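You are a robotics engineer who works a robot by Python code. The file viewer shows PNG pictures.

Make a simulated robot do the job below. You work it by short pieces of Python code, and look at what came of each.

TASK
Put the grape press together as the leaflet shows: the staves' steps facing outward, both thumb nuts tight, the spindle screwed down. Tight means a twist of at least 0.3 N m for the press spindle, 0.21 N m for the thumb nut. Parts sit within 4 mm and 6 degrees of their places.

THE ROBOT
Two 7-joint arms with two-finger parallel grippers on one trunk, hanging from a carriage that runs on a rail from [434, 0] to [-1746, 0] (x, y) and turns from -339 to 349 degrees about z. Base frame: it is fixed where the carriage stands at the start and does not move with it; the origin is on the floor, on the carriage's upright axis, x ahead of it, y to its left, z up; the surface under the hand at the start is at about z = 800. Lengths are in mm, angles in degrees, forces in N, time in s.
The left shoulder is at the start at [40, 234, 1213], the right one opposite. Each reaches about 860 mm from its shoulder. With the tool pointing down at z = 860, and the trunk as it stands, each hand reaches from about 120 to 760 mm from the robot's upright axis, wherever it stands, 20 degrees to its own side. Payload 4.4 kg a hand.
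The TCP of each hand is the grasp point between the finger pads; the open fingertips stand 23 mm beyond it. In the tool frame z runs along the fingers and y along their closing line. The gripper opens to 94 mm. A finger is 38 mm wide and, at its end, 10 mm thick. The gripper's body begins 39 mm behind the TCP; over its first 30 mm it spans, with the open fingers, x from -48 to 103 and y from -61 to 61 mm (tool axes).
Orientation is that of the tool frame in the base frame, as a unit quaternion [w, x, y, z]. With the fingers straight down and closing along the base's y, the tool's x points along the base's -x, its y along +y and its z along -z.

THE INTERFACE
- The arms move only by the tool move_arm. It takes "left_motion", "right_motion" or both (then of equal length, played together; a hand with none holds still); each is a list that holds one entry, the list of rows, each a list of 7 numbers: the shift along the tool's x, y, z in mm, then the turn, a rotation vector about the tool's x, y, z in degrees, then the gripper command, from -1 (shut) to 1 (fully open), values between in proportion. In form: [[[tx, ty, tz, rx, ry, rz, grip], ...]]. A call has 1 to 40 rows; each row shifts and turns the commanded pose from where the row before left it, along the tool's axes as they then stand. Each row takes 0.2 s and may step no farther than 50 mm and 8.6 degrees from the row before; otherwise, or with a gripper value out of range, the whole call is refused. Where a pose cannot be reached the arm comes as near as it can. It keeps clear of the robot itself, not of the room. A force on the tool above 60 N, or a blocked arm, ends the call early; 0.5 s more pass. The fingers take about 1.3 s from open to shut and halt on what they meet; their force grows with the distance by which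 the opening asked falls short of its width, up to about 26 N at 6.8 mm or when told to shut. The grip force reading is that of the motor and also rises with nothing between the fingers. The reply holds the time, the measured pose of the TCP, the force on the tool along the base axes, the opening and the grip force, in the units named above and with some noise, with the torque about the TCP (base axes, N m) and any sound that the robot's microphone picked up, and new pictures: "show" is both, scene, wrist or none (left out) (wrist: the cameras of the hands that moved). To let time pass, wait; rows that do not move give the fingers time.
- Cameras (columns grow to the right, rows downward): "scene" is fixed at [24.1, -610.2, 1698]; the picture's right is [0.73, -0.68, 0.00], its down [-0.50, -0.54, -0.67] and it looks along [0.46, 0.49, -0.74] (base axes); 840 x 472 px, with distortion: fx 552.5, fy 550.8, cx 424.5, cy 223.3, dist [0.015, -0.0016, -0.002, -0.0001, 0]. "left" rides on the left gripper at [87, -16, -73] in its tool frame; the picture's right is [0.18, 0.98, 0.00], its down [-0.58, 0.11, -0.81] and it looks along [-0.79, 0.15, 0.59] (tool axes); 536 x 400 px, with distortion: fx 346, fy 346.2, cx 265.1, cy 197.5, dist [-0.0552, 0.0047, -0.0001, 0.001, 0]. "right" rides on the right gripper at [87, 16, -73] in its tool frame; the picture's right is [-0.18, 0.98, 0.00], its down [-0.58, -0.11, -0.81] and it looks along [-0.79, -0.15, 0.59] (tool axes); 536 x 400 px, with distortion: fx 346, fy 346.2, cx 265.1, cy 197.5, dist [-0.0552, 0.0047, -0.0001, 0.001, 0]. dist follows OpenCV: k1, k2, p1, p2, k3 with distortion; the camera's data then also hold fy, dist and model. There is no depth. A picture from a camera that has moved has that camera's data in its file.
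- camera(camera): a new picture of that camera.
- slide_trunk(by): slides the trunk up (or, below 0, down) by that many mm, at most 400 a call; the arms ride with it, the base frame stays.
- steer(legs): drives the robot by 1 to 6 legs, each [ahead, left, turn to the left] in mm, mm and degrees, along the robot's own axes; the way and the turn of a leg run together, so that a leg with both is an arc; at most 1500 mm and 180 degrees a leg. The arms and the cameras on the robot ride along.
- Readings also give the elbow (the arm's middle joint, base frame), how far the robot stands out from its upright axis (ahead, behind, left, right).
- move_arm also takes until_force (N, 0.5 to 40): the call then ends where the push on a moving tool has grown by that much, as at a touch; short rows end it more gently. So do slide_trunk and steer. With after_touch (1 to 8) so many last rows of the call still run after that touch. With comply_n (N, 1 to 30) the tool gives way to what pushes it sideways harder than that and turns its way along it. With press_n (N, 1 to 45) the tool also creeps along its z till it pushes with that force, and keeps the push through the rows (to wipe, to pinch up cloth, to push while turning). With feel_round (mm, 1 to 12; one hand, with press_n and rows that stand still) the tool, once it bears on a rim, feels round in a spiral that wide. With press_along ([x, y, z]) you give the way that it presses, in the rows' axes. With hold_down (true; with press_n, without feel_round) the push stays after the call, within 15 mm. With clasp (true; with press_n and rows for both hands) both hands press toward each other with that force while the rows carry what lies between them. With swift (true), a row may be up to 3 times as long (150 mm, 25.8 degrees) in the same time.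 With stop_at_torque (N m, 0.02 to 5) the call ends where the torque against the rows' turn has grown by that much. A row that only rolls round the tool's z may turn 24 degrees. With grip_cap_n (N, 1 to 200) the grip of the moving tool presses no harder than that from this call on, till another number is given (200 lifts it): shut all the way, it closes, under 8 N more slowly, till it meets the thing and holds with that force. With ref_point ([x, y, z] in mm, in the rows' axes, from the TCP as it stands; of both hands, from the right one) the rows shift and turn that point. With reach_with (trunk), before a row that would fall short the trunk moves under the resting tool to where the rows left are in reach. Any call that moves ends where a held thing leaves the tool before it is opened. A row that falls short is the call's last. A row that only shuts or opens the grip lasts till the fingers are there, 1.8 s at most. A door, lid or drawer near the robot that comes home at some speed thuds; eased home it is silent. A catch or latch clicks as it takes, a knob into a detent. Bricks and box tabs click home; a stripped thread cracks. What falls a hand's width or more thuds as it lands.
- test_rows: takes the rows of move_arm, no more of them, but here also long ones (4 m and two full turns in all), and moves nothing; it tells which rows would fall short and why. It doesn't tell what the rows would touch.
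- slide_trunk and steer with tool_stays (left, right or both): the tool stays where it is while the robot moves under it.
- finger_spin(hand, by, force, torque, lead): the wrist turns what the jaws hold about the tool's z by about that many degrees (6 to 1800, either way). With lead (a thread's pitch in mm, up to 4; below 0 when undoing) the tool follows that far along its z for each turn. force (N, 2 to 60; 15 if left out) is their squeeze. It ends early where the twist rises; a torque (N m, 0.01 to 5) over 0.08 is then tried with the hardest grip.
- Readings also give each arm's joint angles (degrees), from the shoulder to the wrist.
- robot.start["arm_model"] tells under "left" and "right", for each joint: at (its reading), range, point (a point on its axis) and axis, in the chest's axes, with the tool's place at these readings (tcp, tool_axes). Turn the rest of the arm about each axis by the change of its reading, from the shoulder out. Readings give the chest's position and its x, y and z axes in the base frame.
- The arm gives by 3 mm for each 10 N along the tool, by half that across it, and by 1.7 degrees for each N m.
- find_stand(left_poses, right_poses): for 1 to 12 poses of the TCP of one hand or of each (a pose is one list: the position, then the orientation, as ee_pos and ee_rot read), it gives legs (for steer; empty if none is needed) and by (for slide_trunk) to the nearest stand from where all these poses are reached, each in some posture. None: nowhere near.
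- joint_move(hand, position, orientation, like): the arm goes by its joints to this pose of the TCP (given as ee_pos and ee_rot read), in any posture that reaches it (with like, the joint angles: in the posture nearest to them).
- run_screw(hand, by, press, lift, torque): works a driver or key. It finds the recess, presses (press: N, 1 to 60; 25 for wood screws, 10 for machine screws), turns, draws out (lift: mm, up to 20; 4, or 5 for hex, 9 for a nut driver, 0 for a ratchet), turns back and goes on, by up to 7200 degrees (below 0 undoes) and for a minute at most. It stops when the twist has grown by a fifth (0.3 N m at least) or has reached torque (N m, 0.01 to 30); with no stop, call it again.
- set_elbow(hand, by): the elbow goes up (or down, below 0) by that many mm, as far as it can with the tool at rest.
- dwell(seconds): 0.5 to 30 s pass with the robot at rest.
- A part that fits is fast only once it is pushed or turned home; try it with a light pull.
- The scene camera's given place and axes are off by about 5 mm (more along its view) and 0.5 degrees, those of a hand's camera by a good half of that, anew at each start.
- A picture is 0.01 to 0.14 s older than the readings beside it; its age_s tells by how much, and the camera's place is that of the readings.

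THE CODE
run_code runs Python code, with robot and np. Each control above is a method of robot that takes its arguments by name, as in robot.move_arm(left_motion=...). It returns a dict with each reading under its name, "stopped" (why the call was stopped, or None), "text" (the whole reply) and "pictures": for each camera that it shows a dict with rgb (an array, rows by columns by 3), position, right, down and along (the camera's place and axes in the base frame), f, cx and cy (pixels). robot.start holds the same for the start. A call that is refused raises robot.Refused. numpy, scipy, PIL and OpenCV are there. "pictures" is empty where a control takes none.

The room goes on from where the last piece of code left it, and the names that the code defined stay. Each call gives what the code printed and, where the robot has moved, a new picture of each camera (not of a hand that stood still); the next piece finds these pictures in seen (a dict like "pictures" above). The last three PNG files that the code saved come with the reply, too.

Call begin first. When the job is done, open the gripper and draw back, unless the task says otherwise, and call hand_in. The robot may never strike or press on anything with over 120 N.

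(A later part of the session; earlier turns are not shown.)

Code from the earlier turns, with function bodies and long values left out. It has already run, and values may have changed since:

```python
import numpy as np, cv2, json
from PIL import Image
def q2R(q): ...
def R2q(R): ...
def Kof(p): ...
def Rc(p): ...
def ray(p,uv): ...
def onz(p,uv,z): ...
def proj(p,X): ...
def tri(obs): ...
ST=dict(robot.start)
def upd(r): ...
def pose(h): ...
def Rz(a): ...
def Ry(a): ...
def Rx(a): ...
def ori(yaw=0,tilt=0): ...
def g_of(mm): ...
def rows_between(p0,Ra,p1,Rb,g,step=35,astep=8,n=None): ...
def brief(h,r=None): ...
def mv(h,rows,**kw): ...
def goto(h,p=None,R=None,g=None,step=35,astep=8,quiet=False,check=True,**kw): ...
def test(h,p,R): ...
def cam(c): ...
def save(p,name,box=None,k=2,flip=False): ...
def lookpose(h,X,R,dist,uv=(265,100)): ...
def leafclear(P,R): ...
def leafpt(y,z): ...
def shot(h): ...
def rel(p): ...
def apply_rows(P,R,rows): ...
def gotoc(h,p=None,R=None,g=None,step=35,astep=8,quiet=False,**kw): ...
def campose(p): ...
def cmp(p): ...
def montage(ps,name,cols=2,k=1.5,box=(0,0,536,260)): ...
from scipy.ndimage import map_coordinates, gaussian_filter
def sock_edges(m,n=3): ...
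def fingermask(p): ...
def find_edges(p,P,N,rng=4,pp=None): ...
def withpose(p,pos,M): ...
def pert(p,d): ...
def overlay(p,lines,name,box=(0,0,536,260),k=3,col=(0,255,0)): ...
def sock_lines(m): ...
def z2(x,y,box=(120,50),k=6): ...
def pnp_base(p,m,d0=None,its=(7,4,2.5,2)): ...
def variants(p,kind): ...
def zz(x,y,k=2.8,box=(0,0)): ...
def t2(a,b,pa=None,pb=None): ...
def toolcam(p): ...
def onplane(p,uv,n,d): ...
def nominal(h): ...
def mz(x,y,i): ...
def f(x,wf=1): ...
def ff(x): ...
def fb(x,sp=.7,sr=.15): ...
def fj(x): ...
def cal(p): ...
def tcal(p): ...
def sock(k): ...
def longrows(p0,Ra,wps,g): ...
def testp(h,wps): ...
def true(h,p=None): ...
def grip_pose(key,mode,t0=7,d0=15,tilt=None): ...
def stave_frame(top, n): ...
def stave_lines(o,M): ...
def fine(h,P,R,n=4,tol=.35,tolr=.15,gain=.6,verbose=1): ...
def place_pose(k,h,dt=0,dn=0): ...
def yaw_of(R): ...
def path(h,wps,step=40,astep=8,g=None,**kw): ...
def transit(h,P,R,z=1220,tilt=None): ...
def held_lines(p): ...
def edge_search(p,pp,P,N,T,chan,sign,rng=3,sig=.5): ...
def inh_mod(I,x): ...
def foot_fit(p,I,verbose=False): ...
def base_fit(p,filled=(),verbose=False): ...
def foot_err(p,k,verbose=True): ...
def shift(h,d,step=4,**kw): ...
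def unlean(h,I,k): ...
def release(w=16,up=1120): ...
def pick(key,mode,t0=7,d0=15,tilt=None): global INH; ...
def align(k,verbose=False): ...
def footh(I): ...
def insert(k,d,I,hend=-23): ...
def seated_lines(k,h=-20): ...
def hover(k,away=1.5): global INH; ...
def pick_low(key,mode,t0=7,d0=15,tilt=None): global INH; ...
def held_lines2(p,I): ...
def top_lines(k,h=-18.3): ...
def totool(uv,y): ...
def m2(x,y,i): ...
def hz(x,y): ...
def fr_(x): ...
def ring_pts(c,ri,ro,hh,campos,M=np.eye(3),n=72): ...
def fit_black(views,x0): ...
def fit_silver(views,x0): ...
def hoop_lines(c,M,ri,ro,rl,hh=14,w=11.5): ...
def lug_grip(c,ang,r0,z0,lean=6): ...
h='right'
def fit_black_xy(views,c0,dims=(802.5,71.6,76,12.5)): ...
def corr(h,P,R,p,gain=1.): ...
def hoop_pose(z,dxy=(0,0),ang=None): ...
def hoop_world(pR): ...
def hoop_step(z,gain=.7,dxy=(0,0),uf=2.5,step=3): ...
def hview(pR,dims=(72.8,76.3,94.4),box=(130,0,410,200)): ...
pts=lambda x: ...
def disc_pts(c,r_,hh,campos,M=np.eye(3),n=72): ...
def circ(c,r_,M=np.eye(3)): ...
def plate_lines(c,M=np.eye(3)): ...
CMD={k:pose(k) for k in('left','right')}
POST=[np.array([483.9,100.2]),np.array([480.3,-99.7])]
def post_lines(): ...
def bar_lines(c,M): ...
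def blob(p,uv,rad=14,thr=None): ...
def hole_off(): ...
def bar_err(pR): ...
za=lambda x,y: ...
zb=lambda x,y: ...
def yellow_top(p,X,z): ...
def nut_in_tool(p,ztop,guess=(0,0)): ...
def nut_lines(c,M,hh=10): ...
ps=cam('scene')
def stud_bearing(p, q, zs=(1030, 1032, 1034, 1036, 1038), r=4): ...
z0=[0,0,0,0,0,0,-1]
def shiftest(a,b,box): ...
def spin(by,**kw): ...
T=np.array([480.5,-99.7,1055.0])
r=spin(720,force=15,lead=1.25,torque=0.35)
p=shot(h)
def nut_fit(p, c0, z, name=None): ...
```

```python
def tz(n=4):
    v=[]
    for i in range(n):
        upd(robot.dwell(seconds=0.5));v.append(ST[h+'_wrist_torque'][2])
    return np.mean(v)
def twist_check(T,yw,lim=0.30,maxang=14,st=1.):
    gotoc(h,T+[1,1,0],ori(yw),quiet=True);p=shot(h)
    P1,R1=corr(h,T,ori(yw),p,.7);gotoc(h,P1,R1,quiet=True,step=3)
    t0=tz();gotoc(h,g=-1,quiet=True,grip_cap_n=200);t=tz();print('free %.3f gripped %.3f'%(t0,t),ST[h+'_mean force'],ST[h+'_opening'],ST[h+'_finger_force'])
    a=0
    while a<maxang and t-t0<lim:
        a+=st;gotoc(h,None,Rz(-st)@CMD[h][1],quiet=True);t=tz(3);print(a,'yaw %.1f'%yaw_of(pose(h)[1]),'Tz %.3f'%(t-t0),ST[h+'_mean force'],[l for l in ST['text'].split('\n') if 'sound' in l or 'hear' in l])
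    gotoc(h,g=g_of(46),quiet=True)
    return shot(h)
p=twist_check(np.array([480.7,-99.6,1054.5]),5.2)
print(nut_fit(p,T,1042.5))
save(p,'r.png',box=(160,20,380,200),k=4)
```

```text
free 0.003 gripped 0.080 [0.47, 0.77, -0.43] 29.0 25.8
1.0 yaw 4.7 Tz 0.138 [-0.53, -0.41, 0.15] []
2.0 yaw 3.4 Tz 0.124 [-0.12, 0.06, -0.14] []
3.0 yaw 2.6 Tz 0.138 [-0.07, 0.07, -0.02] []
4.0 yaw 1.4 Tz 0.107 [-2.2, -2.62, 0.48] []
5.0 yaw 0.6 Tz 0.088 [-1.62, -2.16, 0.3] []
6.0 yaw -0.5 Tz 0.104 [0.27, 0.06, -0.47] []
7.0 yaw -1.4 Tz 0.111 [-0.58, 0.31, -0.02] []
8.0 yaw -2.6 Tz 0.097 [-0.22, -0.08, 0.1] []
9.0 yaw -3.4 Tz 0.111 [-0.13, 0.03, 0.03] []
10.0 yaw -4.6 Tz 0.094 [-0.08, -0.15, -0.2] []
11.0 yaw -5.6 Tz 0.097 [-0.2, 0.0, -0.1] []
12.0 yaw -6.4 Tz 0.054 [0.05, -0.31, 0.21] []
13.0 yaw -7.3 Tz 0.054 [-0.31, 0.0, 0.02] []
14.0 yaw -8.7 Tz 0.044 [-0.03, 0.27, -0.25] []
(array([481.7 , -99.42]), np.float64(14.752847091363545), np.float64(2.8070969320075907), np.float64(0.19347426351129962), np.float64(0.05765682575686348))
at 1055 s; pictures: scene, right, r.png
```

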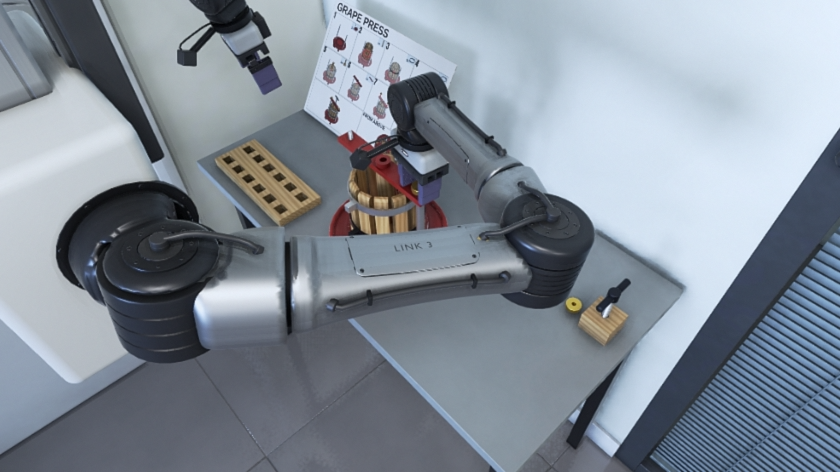

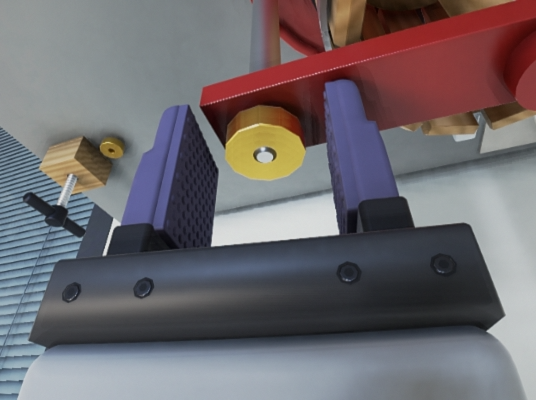

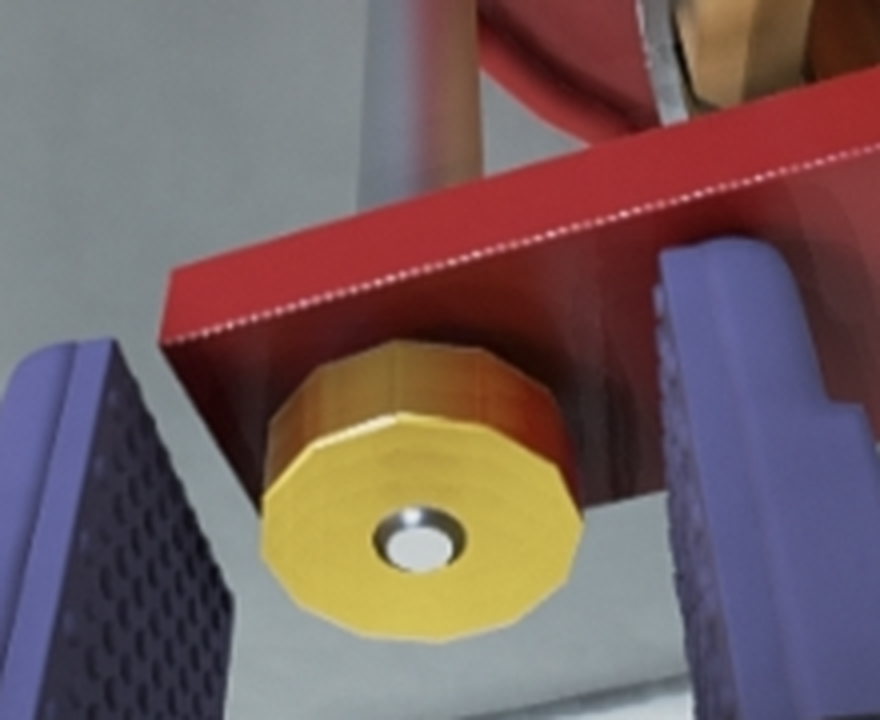

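```python
ps2=cam('scene');print(shiftest(ps['rgb'],ps2['rgb'],(335,128,356,152)))
def sounds(r): return [l for l in r['text'].split('\n') if not l.startswith(('left','right_','chest','stands','trunk','robot x','t:'))]
T=np.array([480.9,-99.6,1054.])
gotoc(h,T+[1,1,0],ori(32.8),quiet=True);p=shot(h);print(nut_fit(p,T,1042.5))
P1,R1=corr(h,T,ori(32.8),p,.7);gotoc(h,P1,R1,quiet=True,step=3)
gotoc(h,g=-1)
r=upd(robot.move_arm(right_motion=[[[0,0,0,0,0,4,-1]]*10],stop_at_torque=0.3));brief(h);print(sounds(r));CMD[h]=pose(h)
gotoc(h,g=g_of(46),quiet=True);p=shot(h);print(nut_fit(p,T,1042.5))
save(p,'r.png',box=(160,20,380,200),k=4)
```

```text
(array([-0.03, -0.03], dtype=float32), 0.997)
(array([480.71, -99.8 ]), np.float64(14.696803602715422), np.float64(3.9443577689116793), np.float64(0.18874609925416044), np.float64(0.050343422341572186))
right t 1058.4 p [ 481.8  -99.9 1053.2] yaw 32.5 z [ 0. -0. -1.] F [1.0, -1.6, 0.9] T [-0.03, -0.01, -0.04] open 28.0 ff 26.0 stop None
right t 1059.5 p [ 480.8  -98.3 1053. ] yaw 25.5 z [ 0. -0. -1.] F [-0.5, -0.1, 0.4] T [-0.05, -0.02, -0.24] open 27.3 ff 26.0 stop stopped in row 4 (right hand): the torque grew by the amount asked; the commanded pose is now the measured one
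["right joints allow a turn about the tool's z of: [120.0, -220.0]", 'stopped in row 4 (right hand): the torque grew by the amount asked; the commanded pose is now the measured one']
(array([480.83, -99.46]), np.float64(14.865640041583982), np.float64(3.2531862804933933), np.float64(0.20232826694469386), np.float64(0.052655413734330914))
at 1061 s; pictures: scene, right, r.png
```

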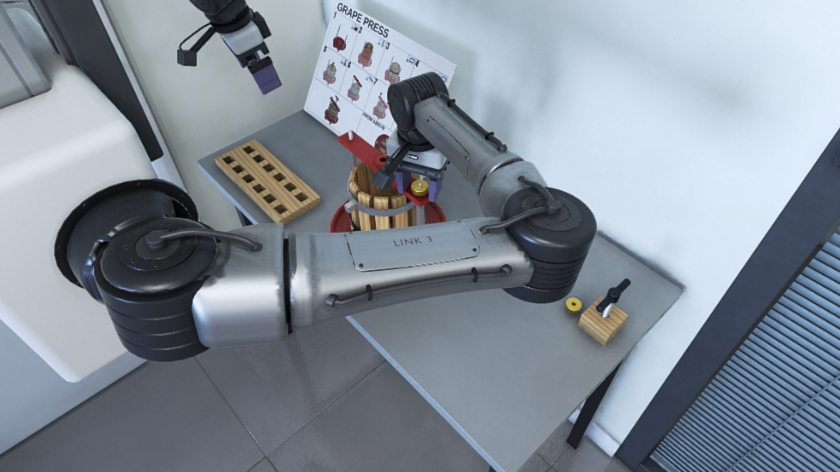

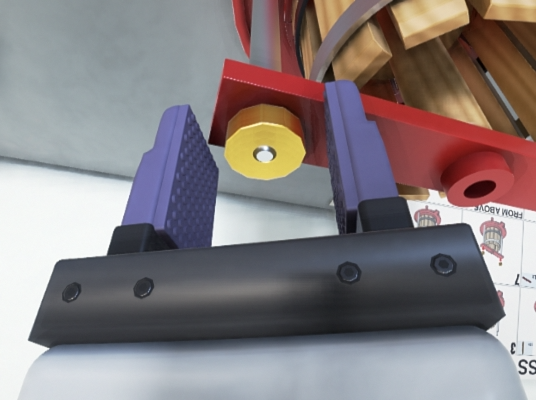

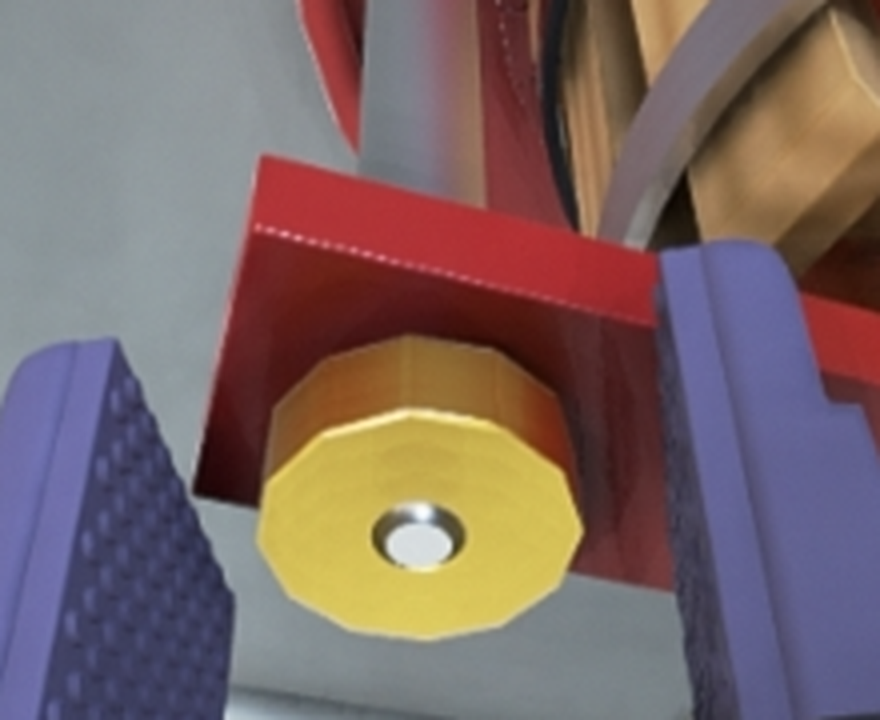

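```python
N2=np.array([632.5,-364.7,815.])
gotoc(h,CMD[h][0]+[0,0,60],quiet=True,step=20)
wps=[((520,-250,1100),ori(0)),((590,-340,990),ori(0))]
print(testp(h,wps));path(h,wps)
V=[shot(h)]
wps=[((632,-335,985),ori(-92))]
print(testp(h,wps));path(h,wps);V.append(shot(h));brief(h);print(ST['right_joint angles'])
for p in V: print(proj(cal(p),N2))
montage(V,'r.png',cols=2,k=1.6,box=(0,0,536,300))
```

```text
every row is in reach
every row is in reach
right t 1067.9 p [ 635.3 -334.3  986.4] yaw -91.9 z [-0.  0. -1.] F [-0.2, -0.2, 0.1] T [-0.03, 0.0, -0.02] open 46.0 ff 0.0 stop None
[73.9, 41.6, -85.4, 70.3, 80.9, -80.3, 120.4]
[237.53  35.73]
[269.41  19.84]
at 1068 s; pictures: scene, right, r.png
```

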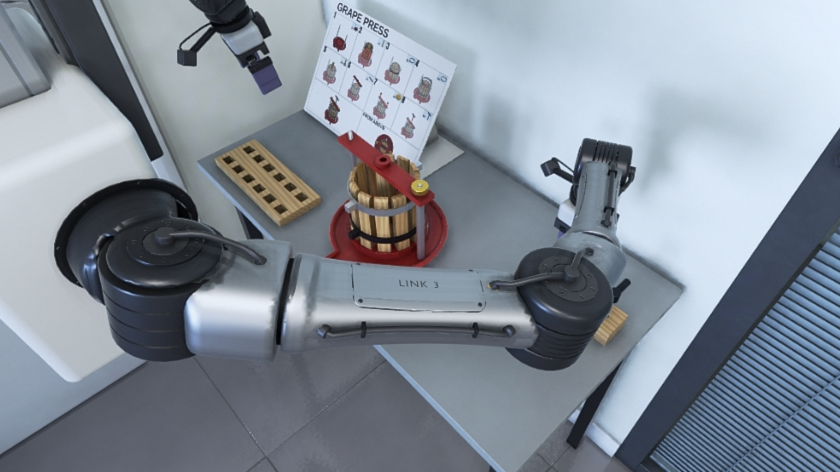

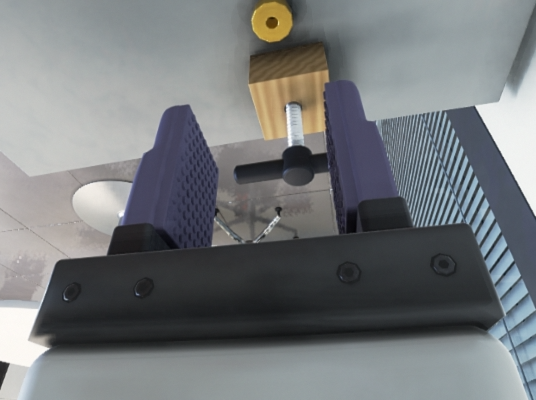

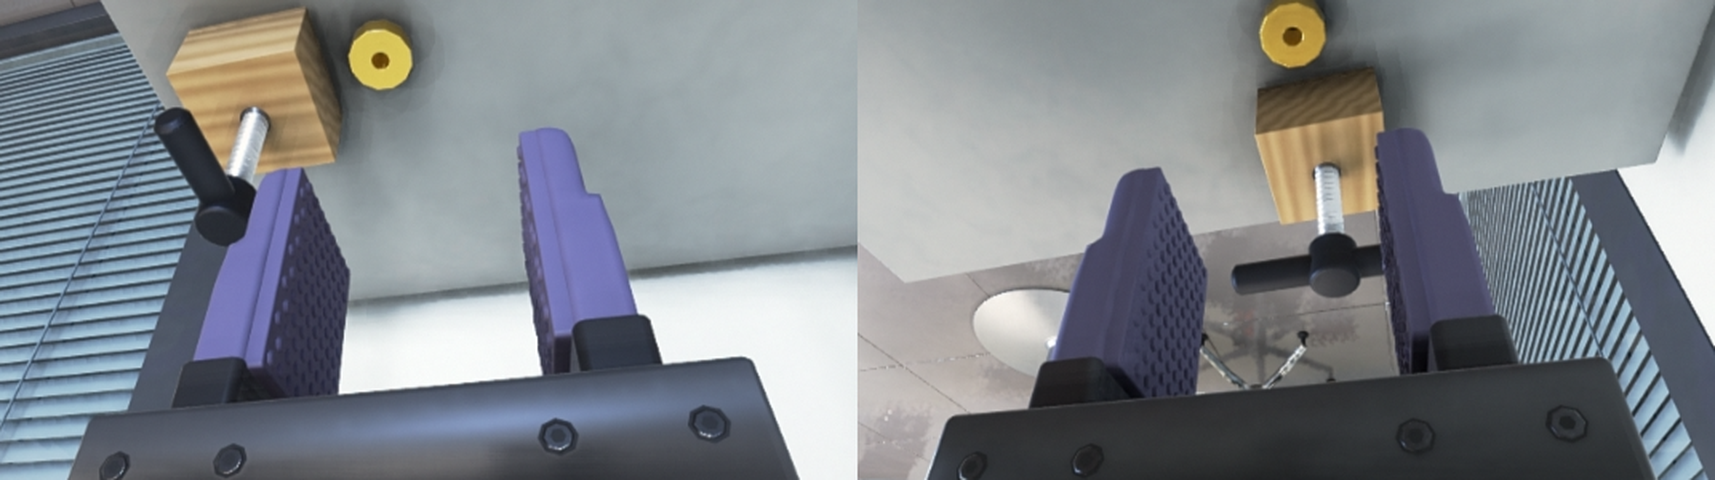

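```python
def gblob(p,uv,rad=10):
    q=dict(p);q['rgb']=np.repeat(p['rgb'][...,1:2],3,2);return blob(q,uv,rad)
u0=gblob(V[0],(238,38));u1=gblob(V[1],(272,22));print(u0,u1)
X,e=tri([(cal(V[0]),u0),(cal(V[1]),u1)]);print(X,e)
for p in V:
    for z in (811,815.5): print(z,nut_fit(p,X,z))
S,e=tri([(cal(V[0]),zz(221,224,1.6)),(cal(V[1]),zz(1335-857.6,277,1.6))]);print(S,e)
ims=[overlay(cal(p),[circ(np.r_[637.8,-424.6,910],10.5),circ(np.r_[637.8,-424.6,840],6),circ(X,4.2),circ(X,14.7)],None,box=b,k=4.5) for p,b in zip(V,[(90,0,280,200),(190,0,380,200)])]
Image.fromarray(np.hstack(ims)).save('r.png')
```

```text
[237.29  37.44] [271.43  22.21]
[ 633.45 -365.48  816.35] [array([-0.5,  0.6]), array([-0.5, -0.7])]
811 (array([ 635.94, -365.86]), np.float64(15.147136179882907), np.float64(25.818203399946327), np.float64(0.16477998398953042), np.float64(0.04572144509692588))
815.5 (array([ 633.57, -365.1 ]), np.float64(14.880928668979289), np.float64(25.680090357488446), np.float64(0.16133242877460335), np.float64(0.04360775141310658))
811 (array([ 633.35, -368.35]), np.float64(15.19901303400632), np.float64(25.365974475437586), np.float64(0.16612701078761372), np.float64(0.08295872229948031))
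815.5 (array([ 633.73, -366.12]), np.float64(14.937052777901265), np.float64(25.263328099504953), np.float64(0.15881625877662894), np.float64(0.08691574101281496))
[ 638.66 -426.83  908.91] [array([ 0. , -0.1]), array([0. , 0.1])]
at 1068 s; pictures: r.png
```

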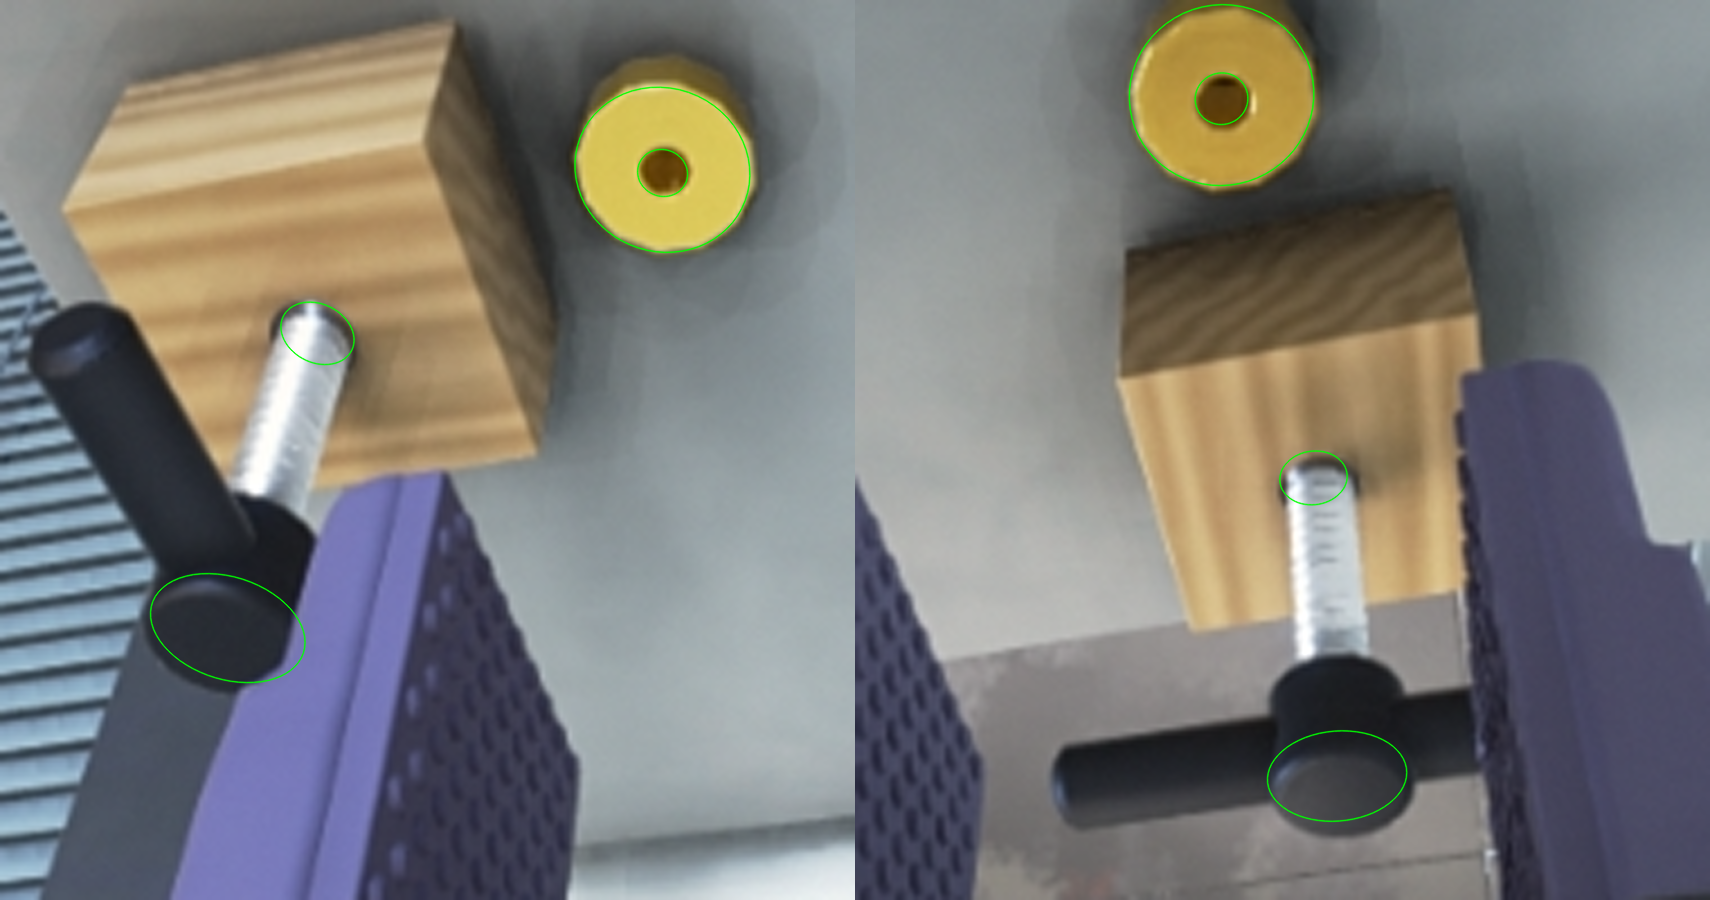

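```python
N2=np.array([633.5,-365.5,816.]);YW=-94.5;R=ori(YW)
T=N2+R@[8,0,-11]
gotoc(h,T+[0,0,120],R,quiet=True)
r=gotoc(h,T+[0,0,45],R,step=10,until_force=4)
p=shot(h);print(nut_fit(p,N2,816))
if not r['stopped']:
    P1,R1=corr(h,T+[0,0,45],R,p,.7);r=gotoc(h,P1-[0,0,45],R1,step=6,until_force=4)
p=shot(h);print(campose(p)[0],T,nut_fit(p,N2,816),ST['right_mean force'])
save(p,'r.png',k=2,box=(0,0,536,280))
```

```text
right t 1072.2 p [ 638.  -357.1  872.9] yaw -94.0 z [-0.  0. -1.] F [0.0, -0.2, 0.4] T [0.03, 0.03, -0.01] open 46.0 ff 0.1 stop None
(array([ 633.69, -365.54]), np.float64(14.468330716256217), np.float64(25.46393104889781), np.float64(0.18620768850766997), np.float64(0.054074039405024976))
right t 1075.0 p [ 635.  -356.   826.4] yaw -94.5 z [-0. -0. -1.] F [0.8, 0.3, 0.7] T [0.0, -0.02, -0.05] open 46.0 ff 0.0 stop None
[ 633.94 -356.88  827.13] [ 634.13 -357.52  827.  ] (array([ 633.22, -366.04]), np.float64(14.587275506312036), np.float64(26.649147218877225), np.float64(0.1997084776553324), np.float64(0.071777775594982)) [-0.2, 0.02, 0.24]
at 1076 s; pictures: scene, right, r.png
```

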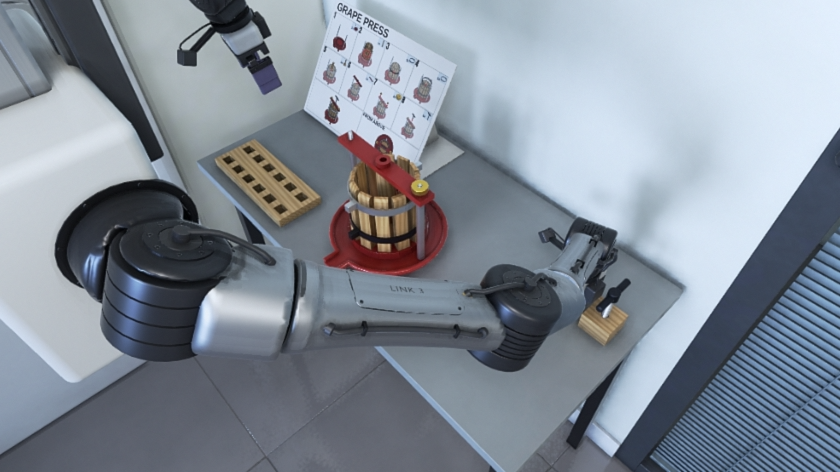

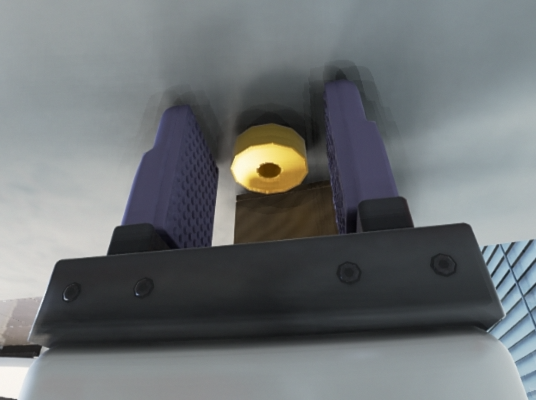

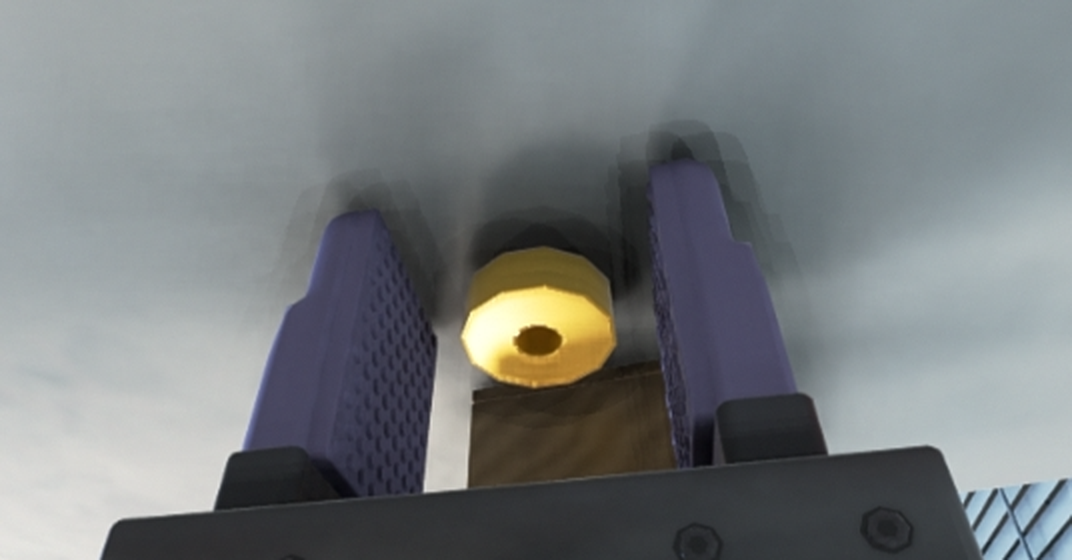

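```python
gotoc(h,g=-1)
shift(h,(0,0,6),step=3);shift(h,(0,45,0),step=15)
p=shot(h);print(nut_in_tool(p,11,(-9,0)),ST['right_opening'])
r=shift(h,(0,0,-6.5),step=1.5,until_force=4);brief(h)
gotoc(h,g=g_of(46),quiet=True)
p=shot(h);N2=N2+[0,45,0];c=nut_fit(p,N2,816);print(c);N2[:2]=c[0]
T=N2+[0,0,11]
for i in range(2):
    P1,R1=corr(h,T,ori(YW),p,.85);gotoc(h,P1,R1,step=4,quiet=True);p=shot(h)
    print(campose(p)[0]-T,nut_in_tool(p,campose(p)[0][2]-816),nut_fit(p,N2,816))
save(p,'r.png',k=3,box=(120,40,420,240))
```

```text
right t 1076.5 p [ 635.  -355.9  826.5] yaw -94.5 z [-0. -0. -1.] F [0.1, -0.3, -0.8] T [0.02, -0.02, -0.05] open 27.4 ff 25.6 stop None
[-8.29 -0.26 11.  ] 27.4
right t 1080.1 p [ 633.2 -311.   825.3] yaw -94.5 z [-0. -0. -1.] F [-0.5, -0.1, 0.6] T [-0.01, 0.01, 0.0] open 27.4 ff 26.2 stop None
(array([ 632.09, -320.58]), np.float64(14.31541282345135), np.float64(4.435894239433596), np.float64(0.18790350952898927), np.float64(0.051597493204515565))
[1.44 0.72 0.79] [-1.61 -0.13 11.79] (array([ 632.95, -321.69]), np.float64(14.465850905146336), np.float64(4.361748427253067), np.float64(0.19311002716189682), np.float64(0.06664333559228464))
[-0.3  -0.01 -0.68] [ 0.94  0.57 10.32] (array([ 632.07, -319.85]), np.float64(14.182109223022731), np.float64(4.369719782294396), np.float64(0.2046865194855872), np.float64(0.058165001269931516))
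at 1084 s; pictures: scene, right, r.png
```

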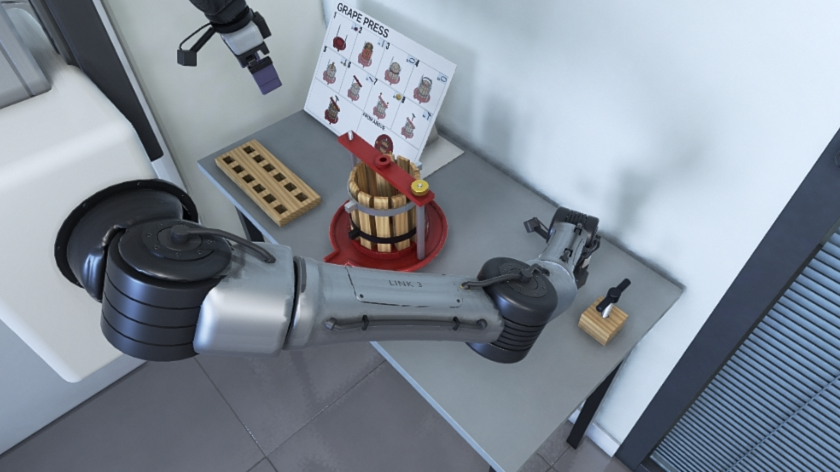

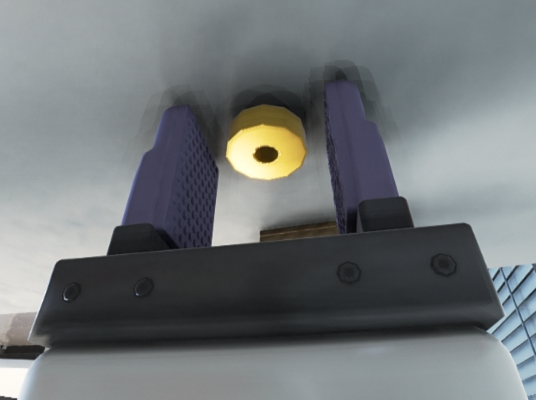

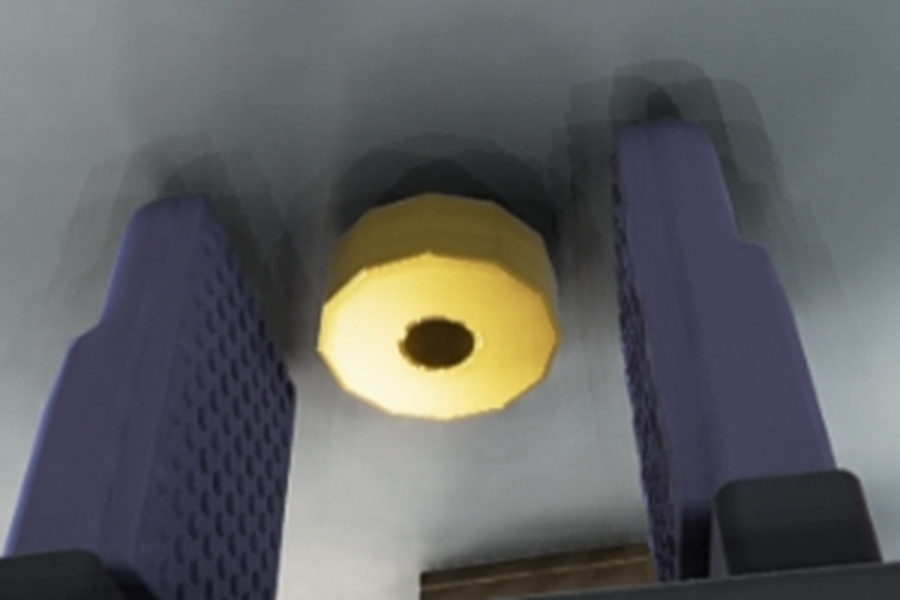

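```python
gotoc(h,g=-1)
p=shot(h);zt=campose(p)[0][2]-816;print(zt,nut_in_tool(p,zt))
shift(h,(0,0,30),step=10)
p=shot(h);NIN=nut_in_tool(p,zt);print(NIN)
print(testp('left',[((330,400,1150),ori(0,12))]))
gotoc('left',(330,400,1150),ori(0,12))
HIN=(np.array([NIN[0],NIN[1],zt+15.2]),ori(0).T);CB=np.array(POST[0],float);ANG=20
P,R=hoop_pose(1042+26)
wps=[((600,-290,1000),ori(-70)),((540,-220,1125),ori(-20)),((490,0,1125),ori(10)),(P+[0,0,25],R),(P,R)]
print(testp(h,wps))
```

```text
right t 1084.4 p [ 631.8 -320.4  826.5] yaw -94.6 z [-0.01  0.01 -1.  ] F [-0.7, 0.0, -0.1] T [0.0, 0.01, 0.01] open 27.3 ff 25.6 stop None
10.298792908020005 [ 1.01 -0.09 10.3 ]
[ 1.01 -0.11 10.3 ]
every row is in reach
left t 1087.9 p [ 332.2  402.8 1151.3] yaw -0.1 z [ 0.2  -0.01 -0.98] F [0.2, -0.7, 0.3] T [-0.01, -0.01, 0.01] open 94.0 ff 0.0 stop None
every row is in reach
at 1088 s; pictures: scene, right, left
```

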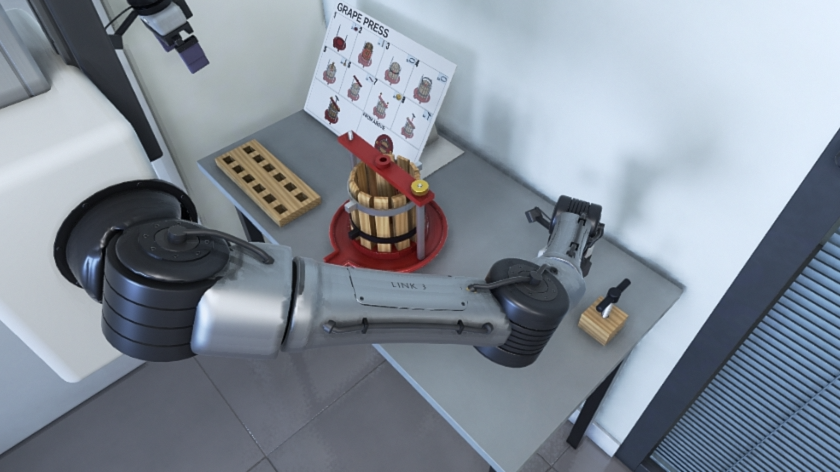

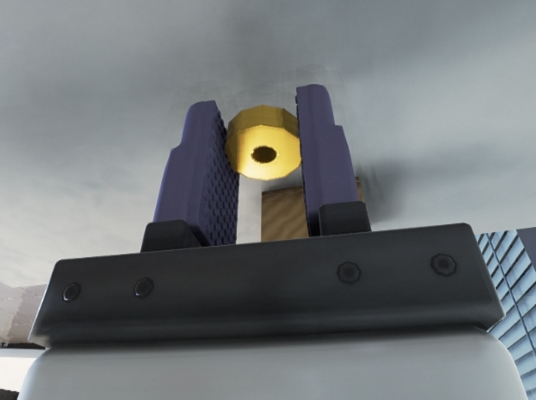

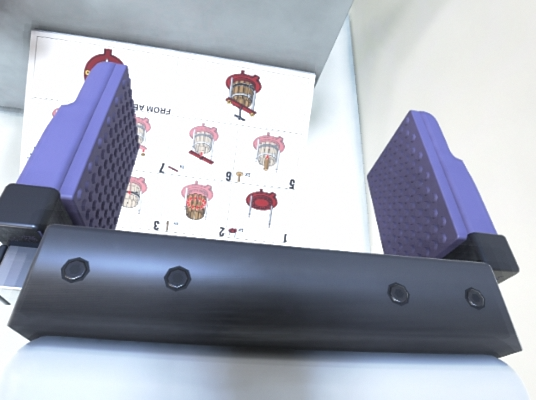

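```python
path(h,wps);brief(h);print(ST['right_joint angles'],ST['right_elbow'])
V=[];A=[];b=[]
for yw in (20,100):
    P,R=hoop_pose(1042+24,ang=yw);gotoc(h,P,R,step=8,quiet=True)
    p=shot(h);V.append(p);print(hoop_world(p)[0],nut_in_tool(p,zt));n,o=stud_bearing(p,CB);print(n,o.T);A.append(n);b.append(np.median(o[:,0]))
print(np.linalg.solve(A,b),ST['right_joint angles'],ST['right_elbow'])
ims=[overlay(cal(p),post_lines()+[circ(np.r_[CB,1027],4)],None,box=(190,20,350,180),k=5) for p in V]
Image.fromarray(np.hstack(ims)).save('r.png')
```

```text
right t 1092.5 p [ 482.9   98.4 1095.8] yaw 20.3 z [-0. -0. -1.] F [0.1, 0.8, -0.4] T [0.03, 0.01, 0.02] open 27.2 ff 25.5 stop None
[85.5, 2.7, -89.0, 88.3, 85.6, -90.8, 65.0] [426.3, -222.2, 1255.4]
[ 481.3    98.58 1067.34] [ 1.05  0.02 10.3 ]
[-0.18  0.98] [[1.4  1.35 1.32 1.35 1.35]
 [7.8  7.9  7.85 7.8  7.8 ]]
[ 483.72   98.94 1067.25] [ 0.97  0.03 10.3 ]
[-1.    0.01] [[-0.8  -0.88 -0.95 -0.95 -0.98]
 [ 7.8   7.95  8.    8.    7.95]]
[0.96 1.55] [86.2, 2.4, -90.4, 87.9, 86.3, -89.3, -14.9] [429.0, -222.4, 1262.4]
at 1097 s; pictures: scene, right, r.png
```

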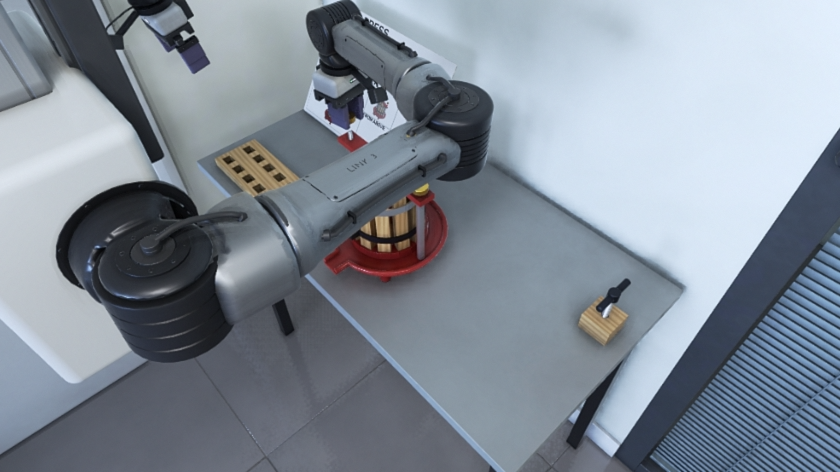

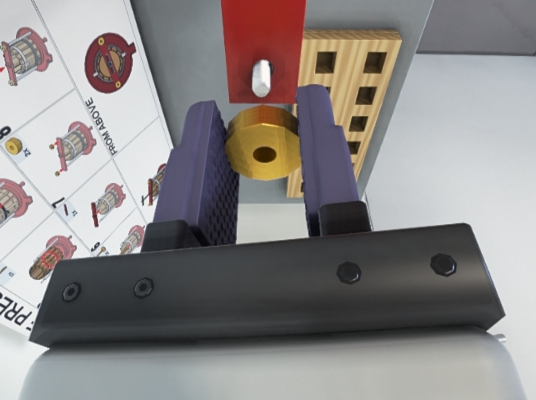

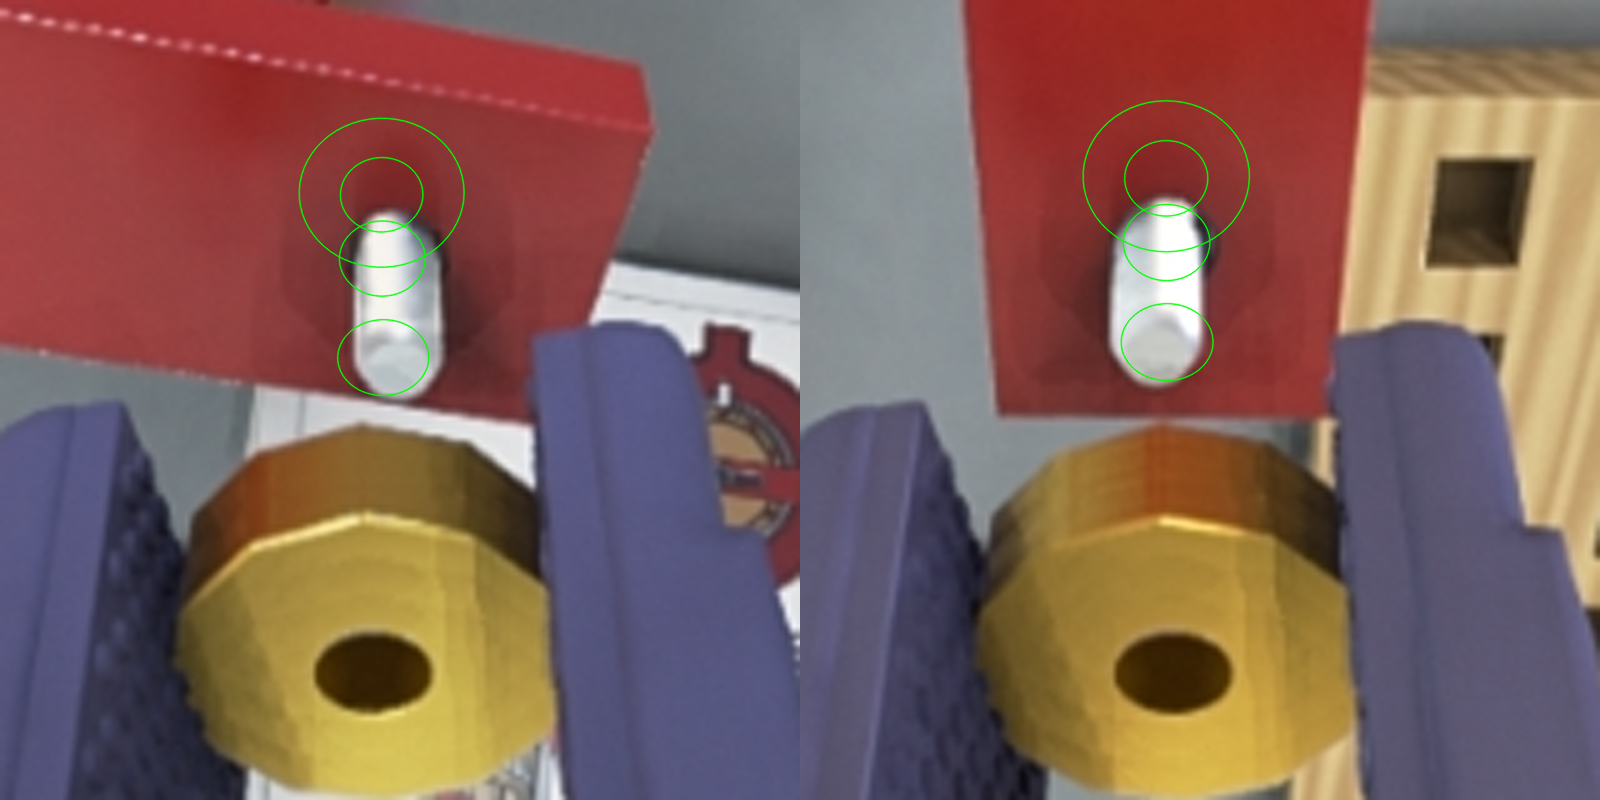

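```python
CB=np.array([484.7,101.4]);ANG=60
P,R=hoop_pose(1056);gotoc(h,P,R,step=8,quiet=True)
for z in (1050,1047,1046): pR=hoop_step(z,gain=.6)
r=upd(robot.move_arm(right_motion=[[z0]*3],press_n=7,feel_round=3));print(sounds(r))
CMD[h]=pose(h)
p=shot(h);print(hoop_world(p)[0]-np.r_[CB,0],ST['right_mean force'],nut_in_tool(p,zt))
save(p,'r.png',box=(160,20,380,200),k=4)
```

```text
hoop [  -0.58    0.09 1050.06] n [ 0. -0.  1.] F [0.23, 0.03, -0.28] T [0.03, 0.02, -0.01] 
hoop [   0.16   -0.65 1046.36] n [ 0. -0.  1.] F [-0.2, -0.09, -0.81] T [-0.01, 0.0, -0.01] 
hoop [  -0.66   -0.25 1046.35] n [ 0. -0.  1.] F [0.13, -0.11, -0.25] T [0.01, -0.01, -0.03] 
["right joints allow a turn about the tool's z of: [160.0, -190.0]", 'the right tool went since the first touch: [-0.7, -1.9, -11.0]', 'stopped in row 3 (right hand): it sank and bears again, or is held from two sides; the commanded pose is now the measured one']
[  -0.67   -2.1  1033.36] [2.27, 1.96, -0.46] [ 1.01  0.04 10.3 ]
at 1110 s; pictures: scene, right, r.png
```

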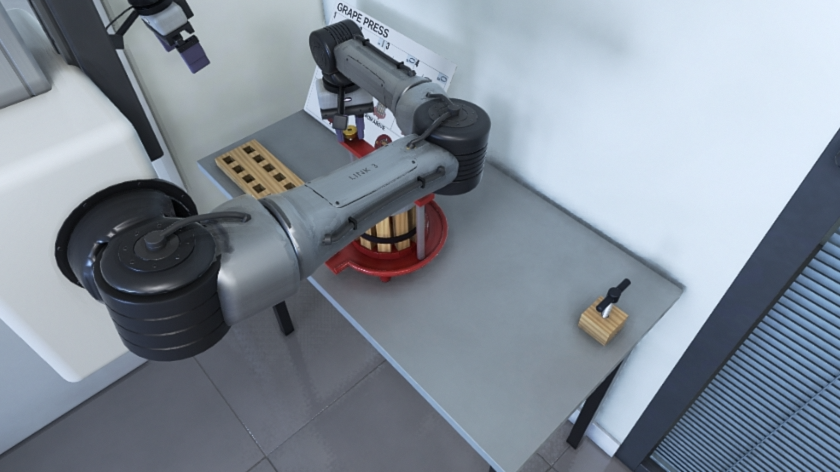

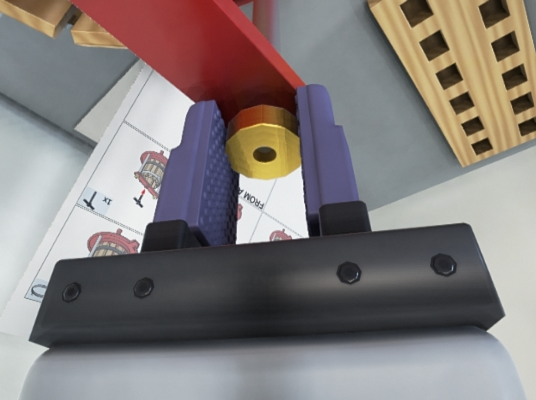

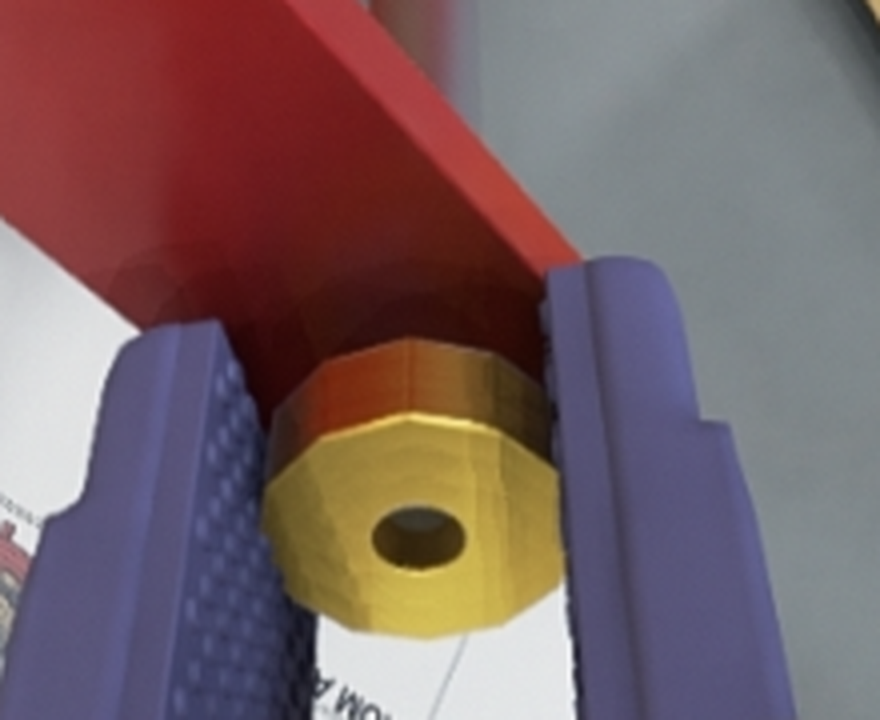

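```python
gotoc(h,g=g_of(44),quiet=True);p=shot(h)
c=nut_fit(p,CB,1048);print(c,campose(p)[0])
T=np.r_[c[0],1059.]
for i in range(2):
    P1,R1=corr(h,T,ori(60),p,.7);gotoc(h,P1,R1,quiet=True,step=3)
    p=shot(h);print(nut_in_tool(p,campose(p)[0][2]-1048),campose(p)[0],ST['right_mean force'])
r=spin(720,force=15,lead=1.25,torque=0.35)
p=shot(h);print(campose(p)[0],nut_fit(p,CB,1045.5))
save(p,'r.png',box=(160,20,380,200),k=4)
```

```text
(array([483.86,  99.58]), np.float64(14.406144303824416), np.float64(7.52882316703105), np.float64(0.19675041794093112), np.float64(0.08288931303322933)) [ 483.95  100.1  1058.75]
[ 0.24 -0.2  10.75] [ 483.95  100.1  1058.75] [-0.02, -0.11, 0.31]
[-0.97 -0.33 11.02] [ 483.98   98.35 1059.02] [0.22, -0.03, 0.46]
t: 1163.1
right_ee_pos: [485.3, 101.3, 1056.8]
right_ee_rot: [-0.004, -0.497, 0.868, 0.002]
right_force: [0.5, 0.2, 0.6]
right_mean force: [0.05, 0.15, 0.05]
right_wrist_torque: [0.0, 0.02, 0.02]
right_opening: 41.9
right_finger_force: 0.0
right_joint angles: [67.0, -0.1, -72.4, 86.5, 65.5, -105.0, 19.9]
right_elbow: [399.1, -206.0, 1149.6]
fingers rolled: 720.0
strokes: 6
[ 483.73   99.07 1056.1 ] (array([482.92,  98.23]), np.float64(14.35978068314786), np.float64(6.876783007844542), np.float64(0.16810895294831935), np.float64(0.08381936199777584))
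at 1164 s; pictures: scene, right, r.png
```

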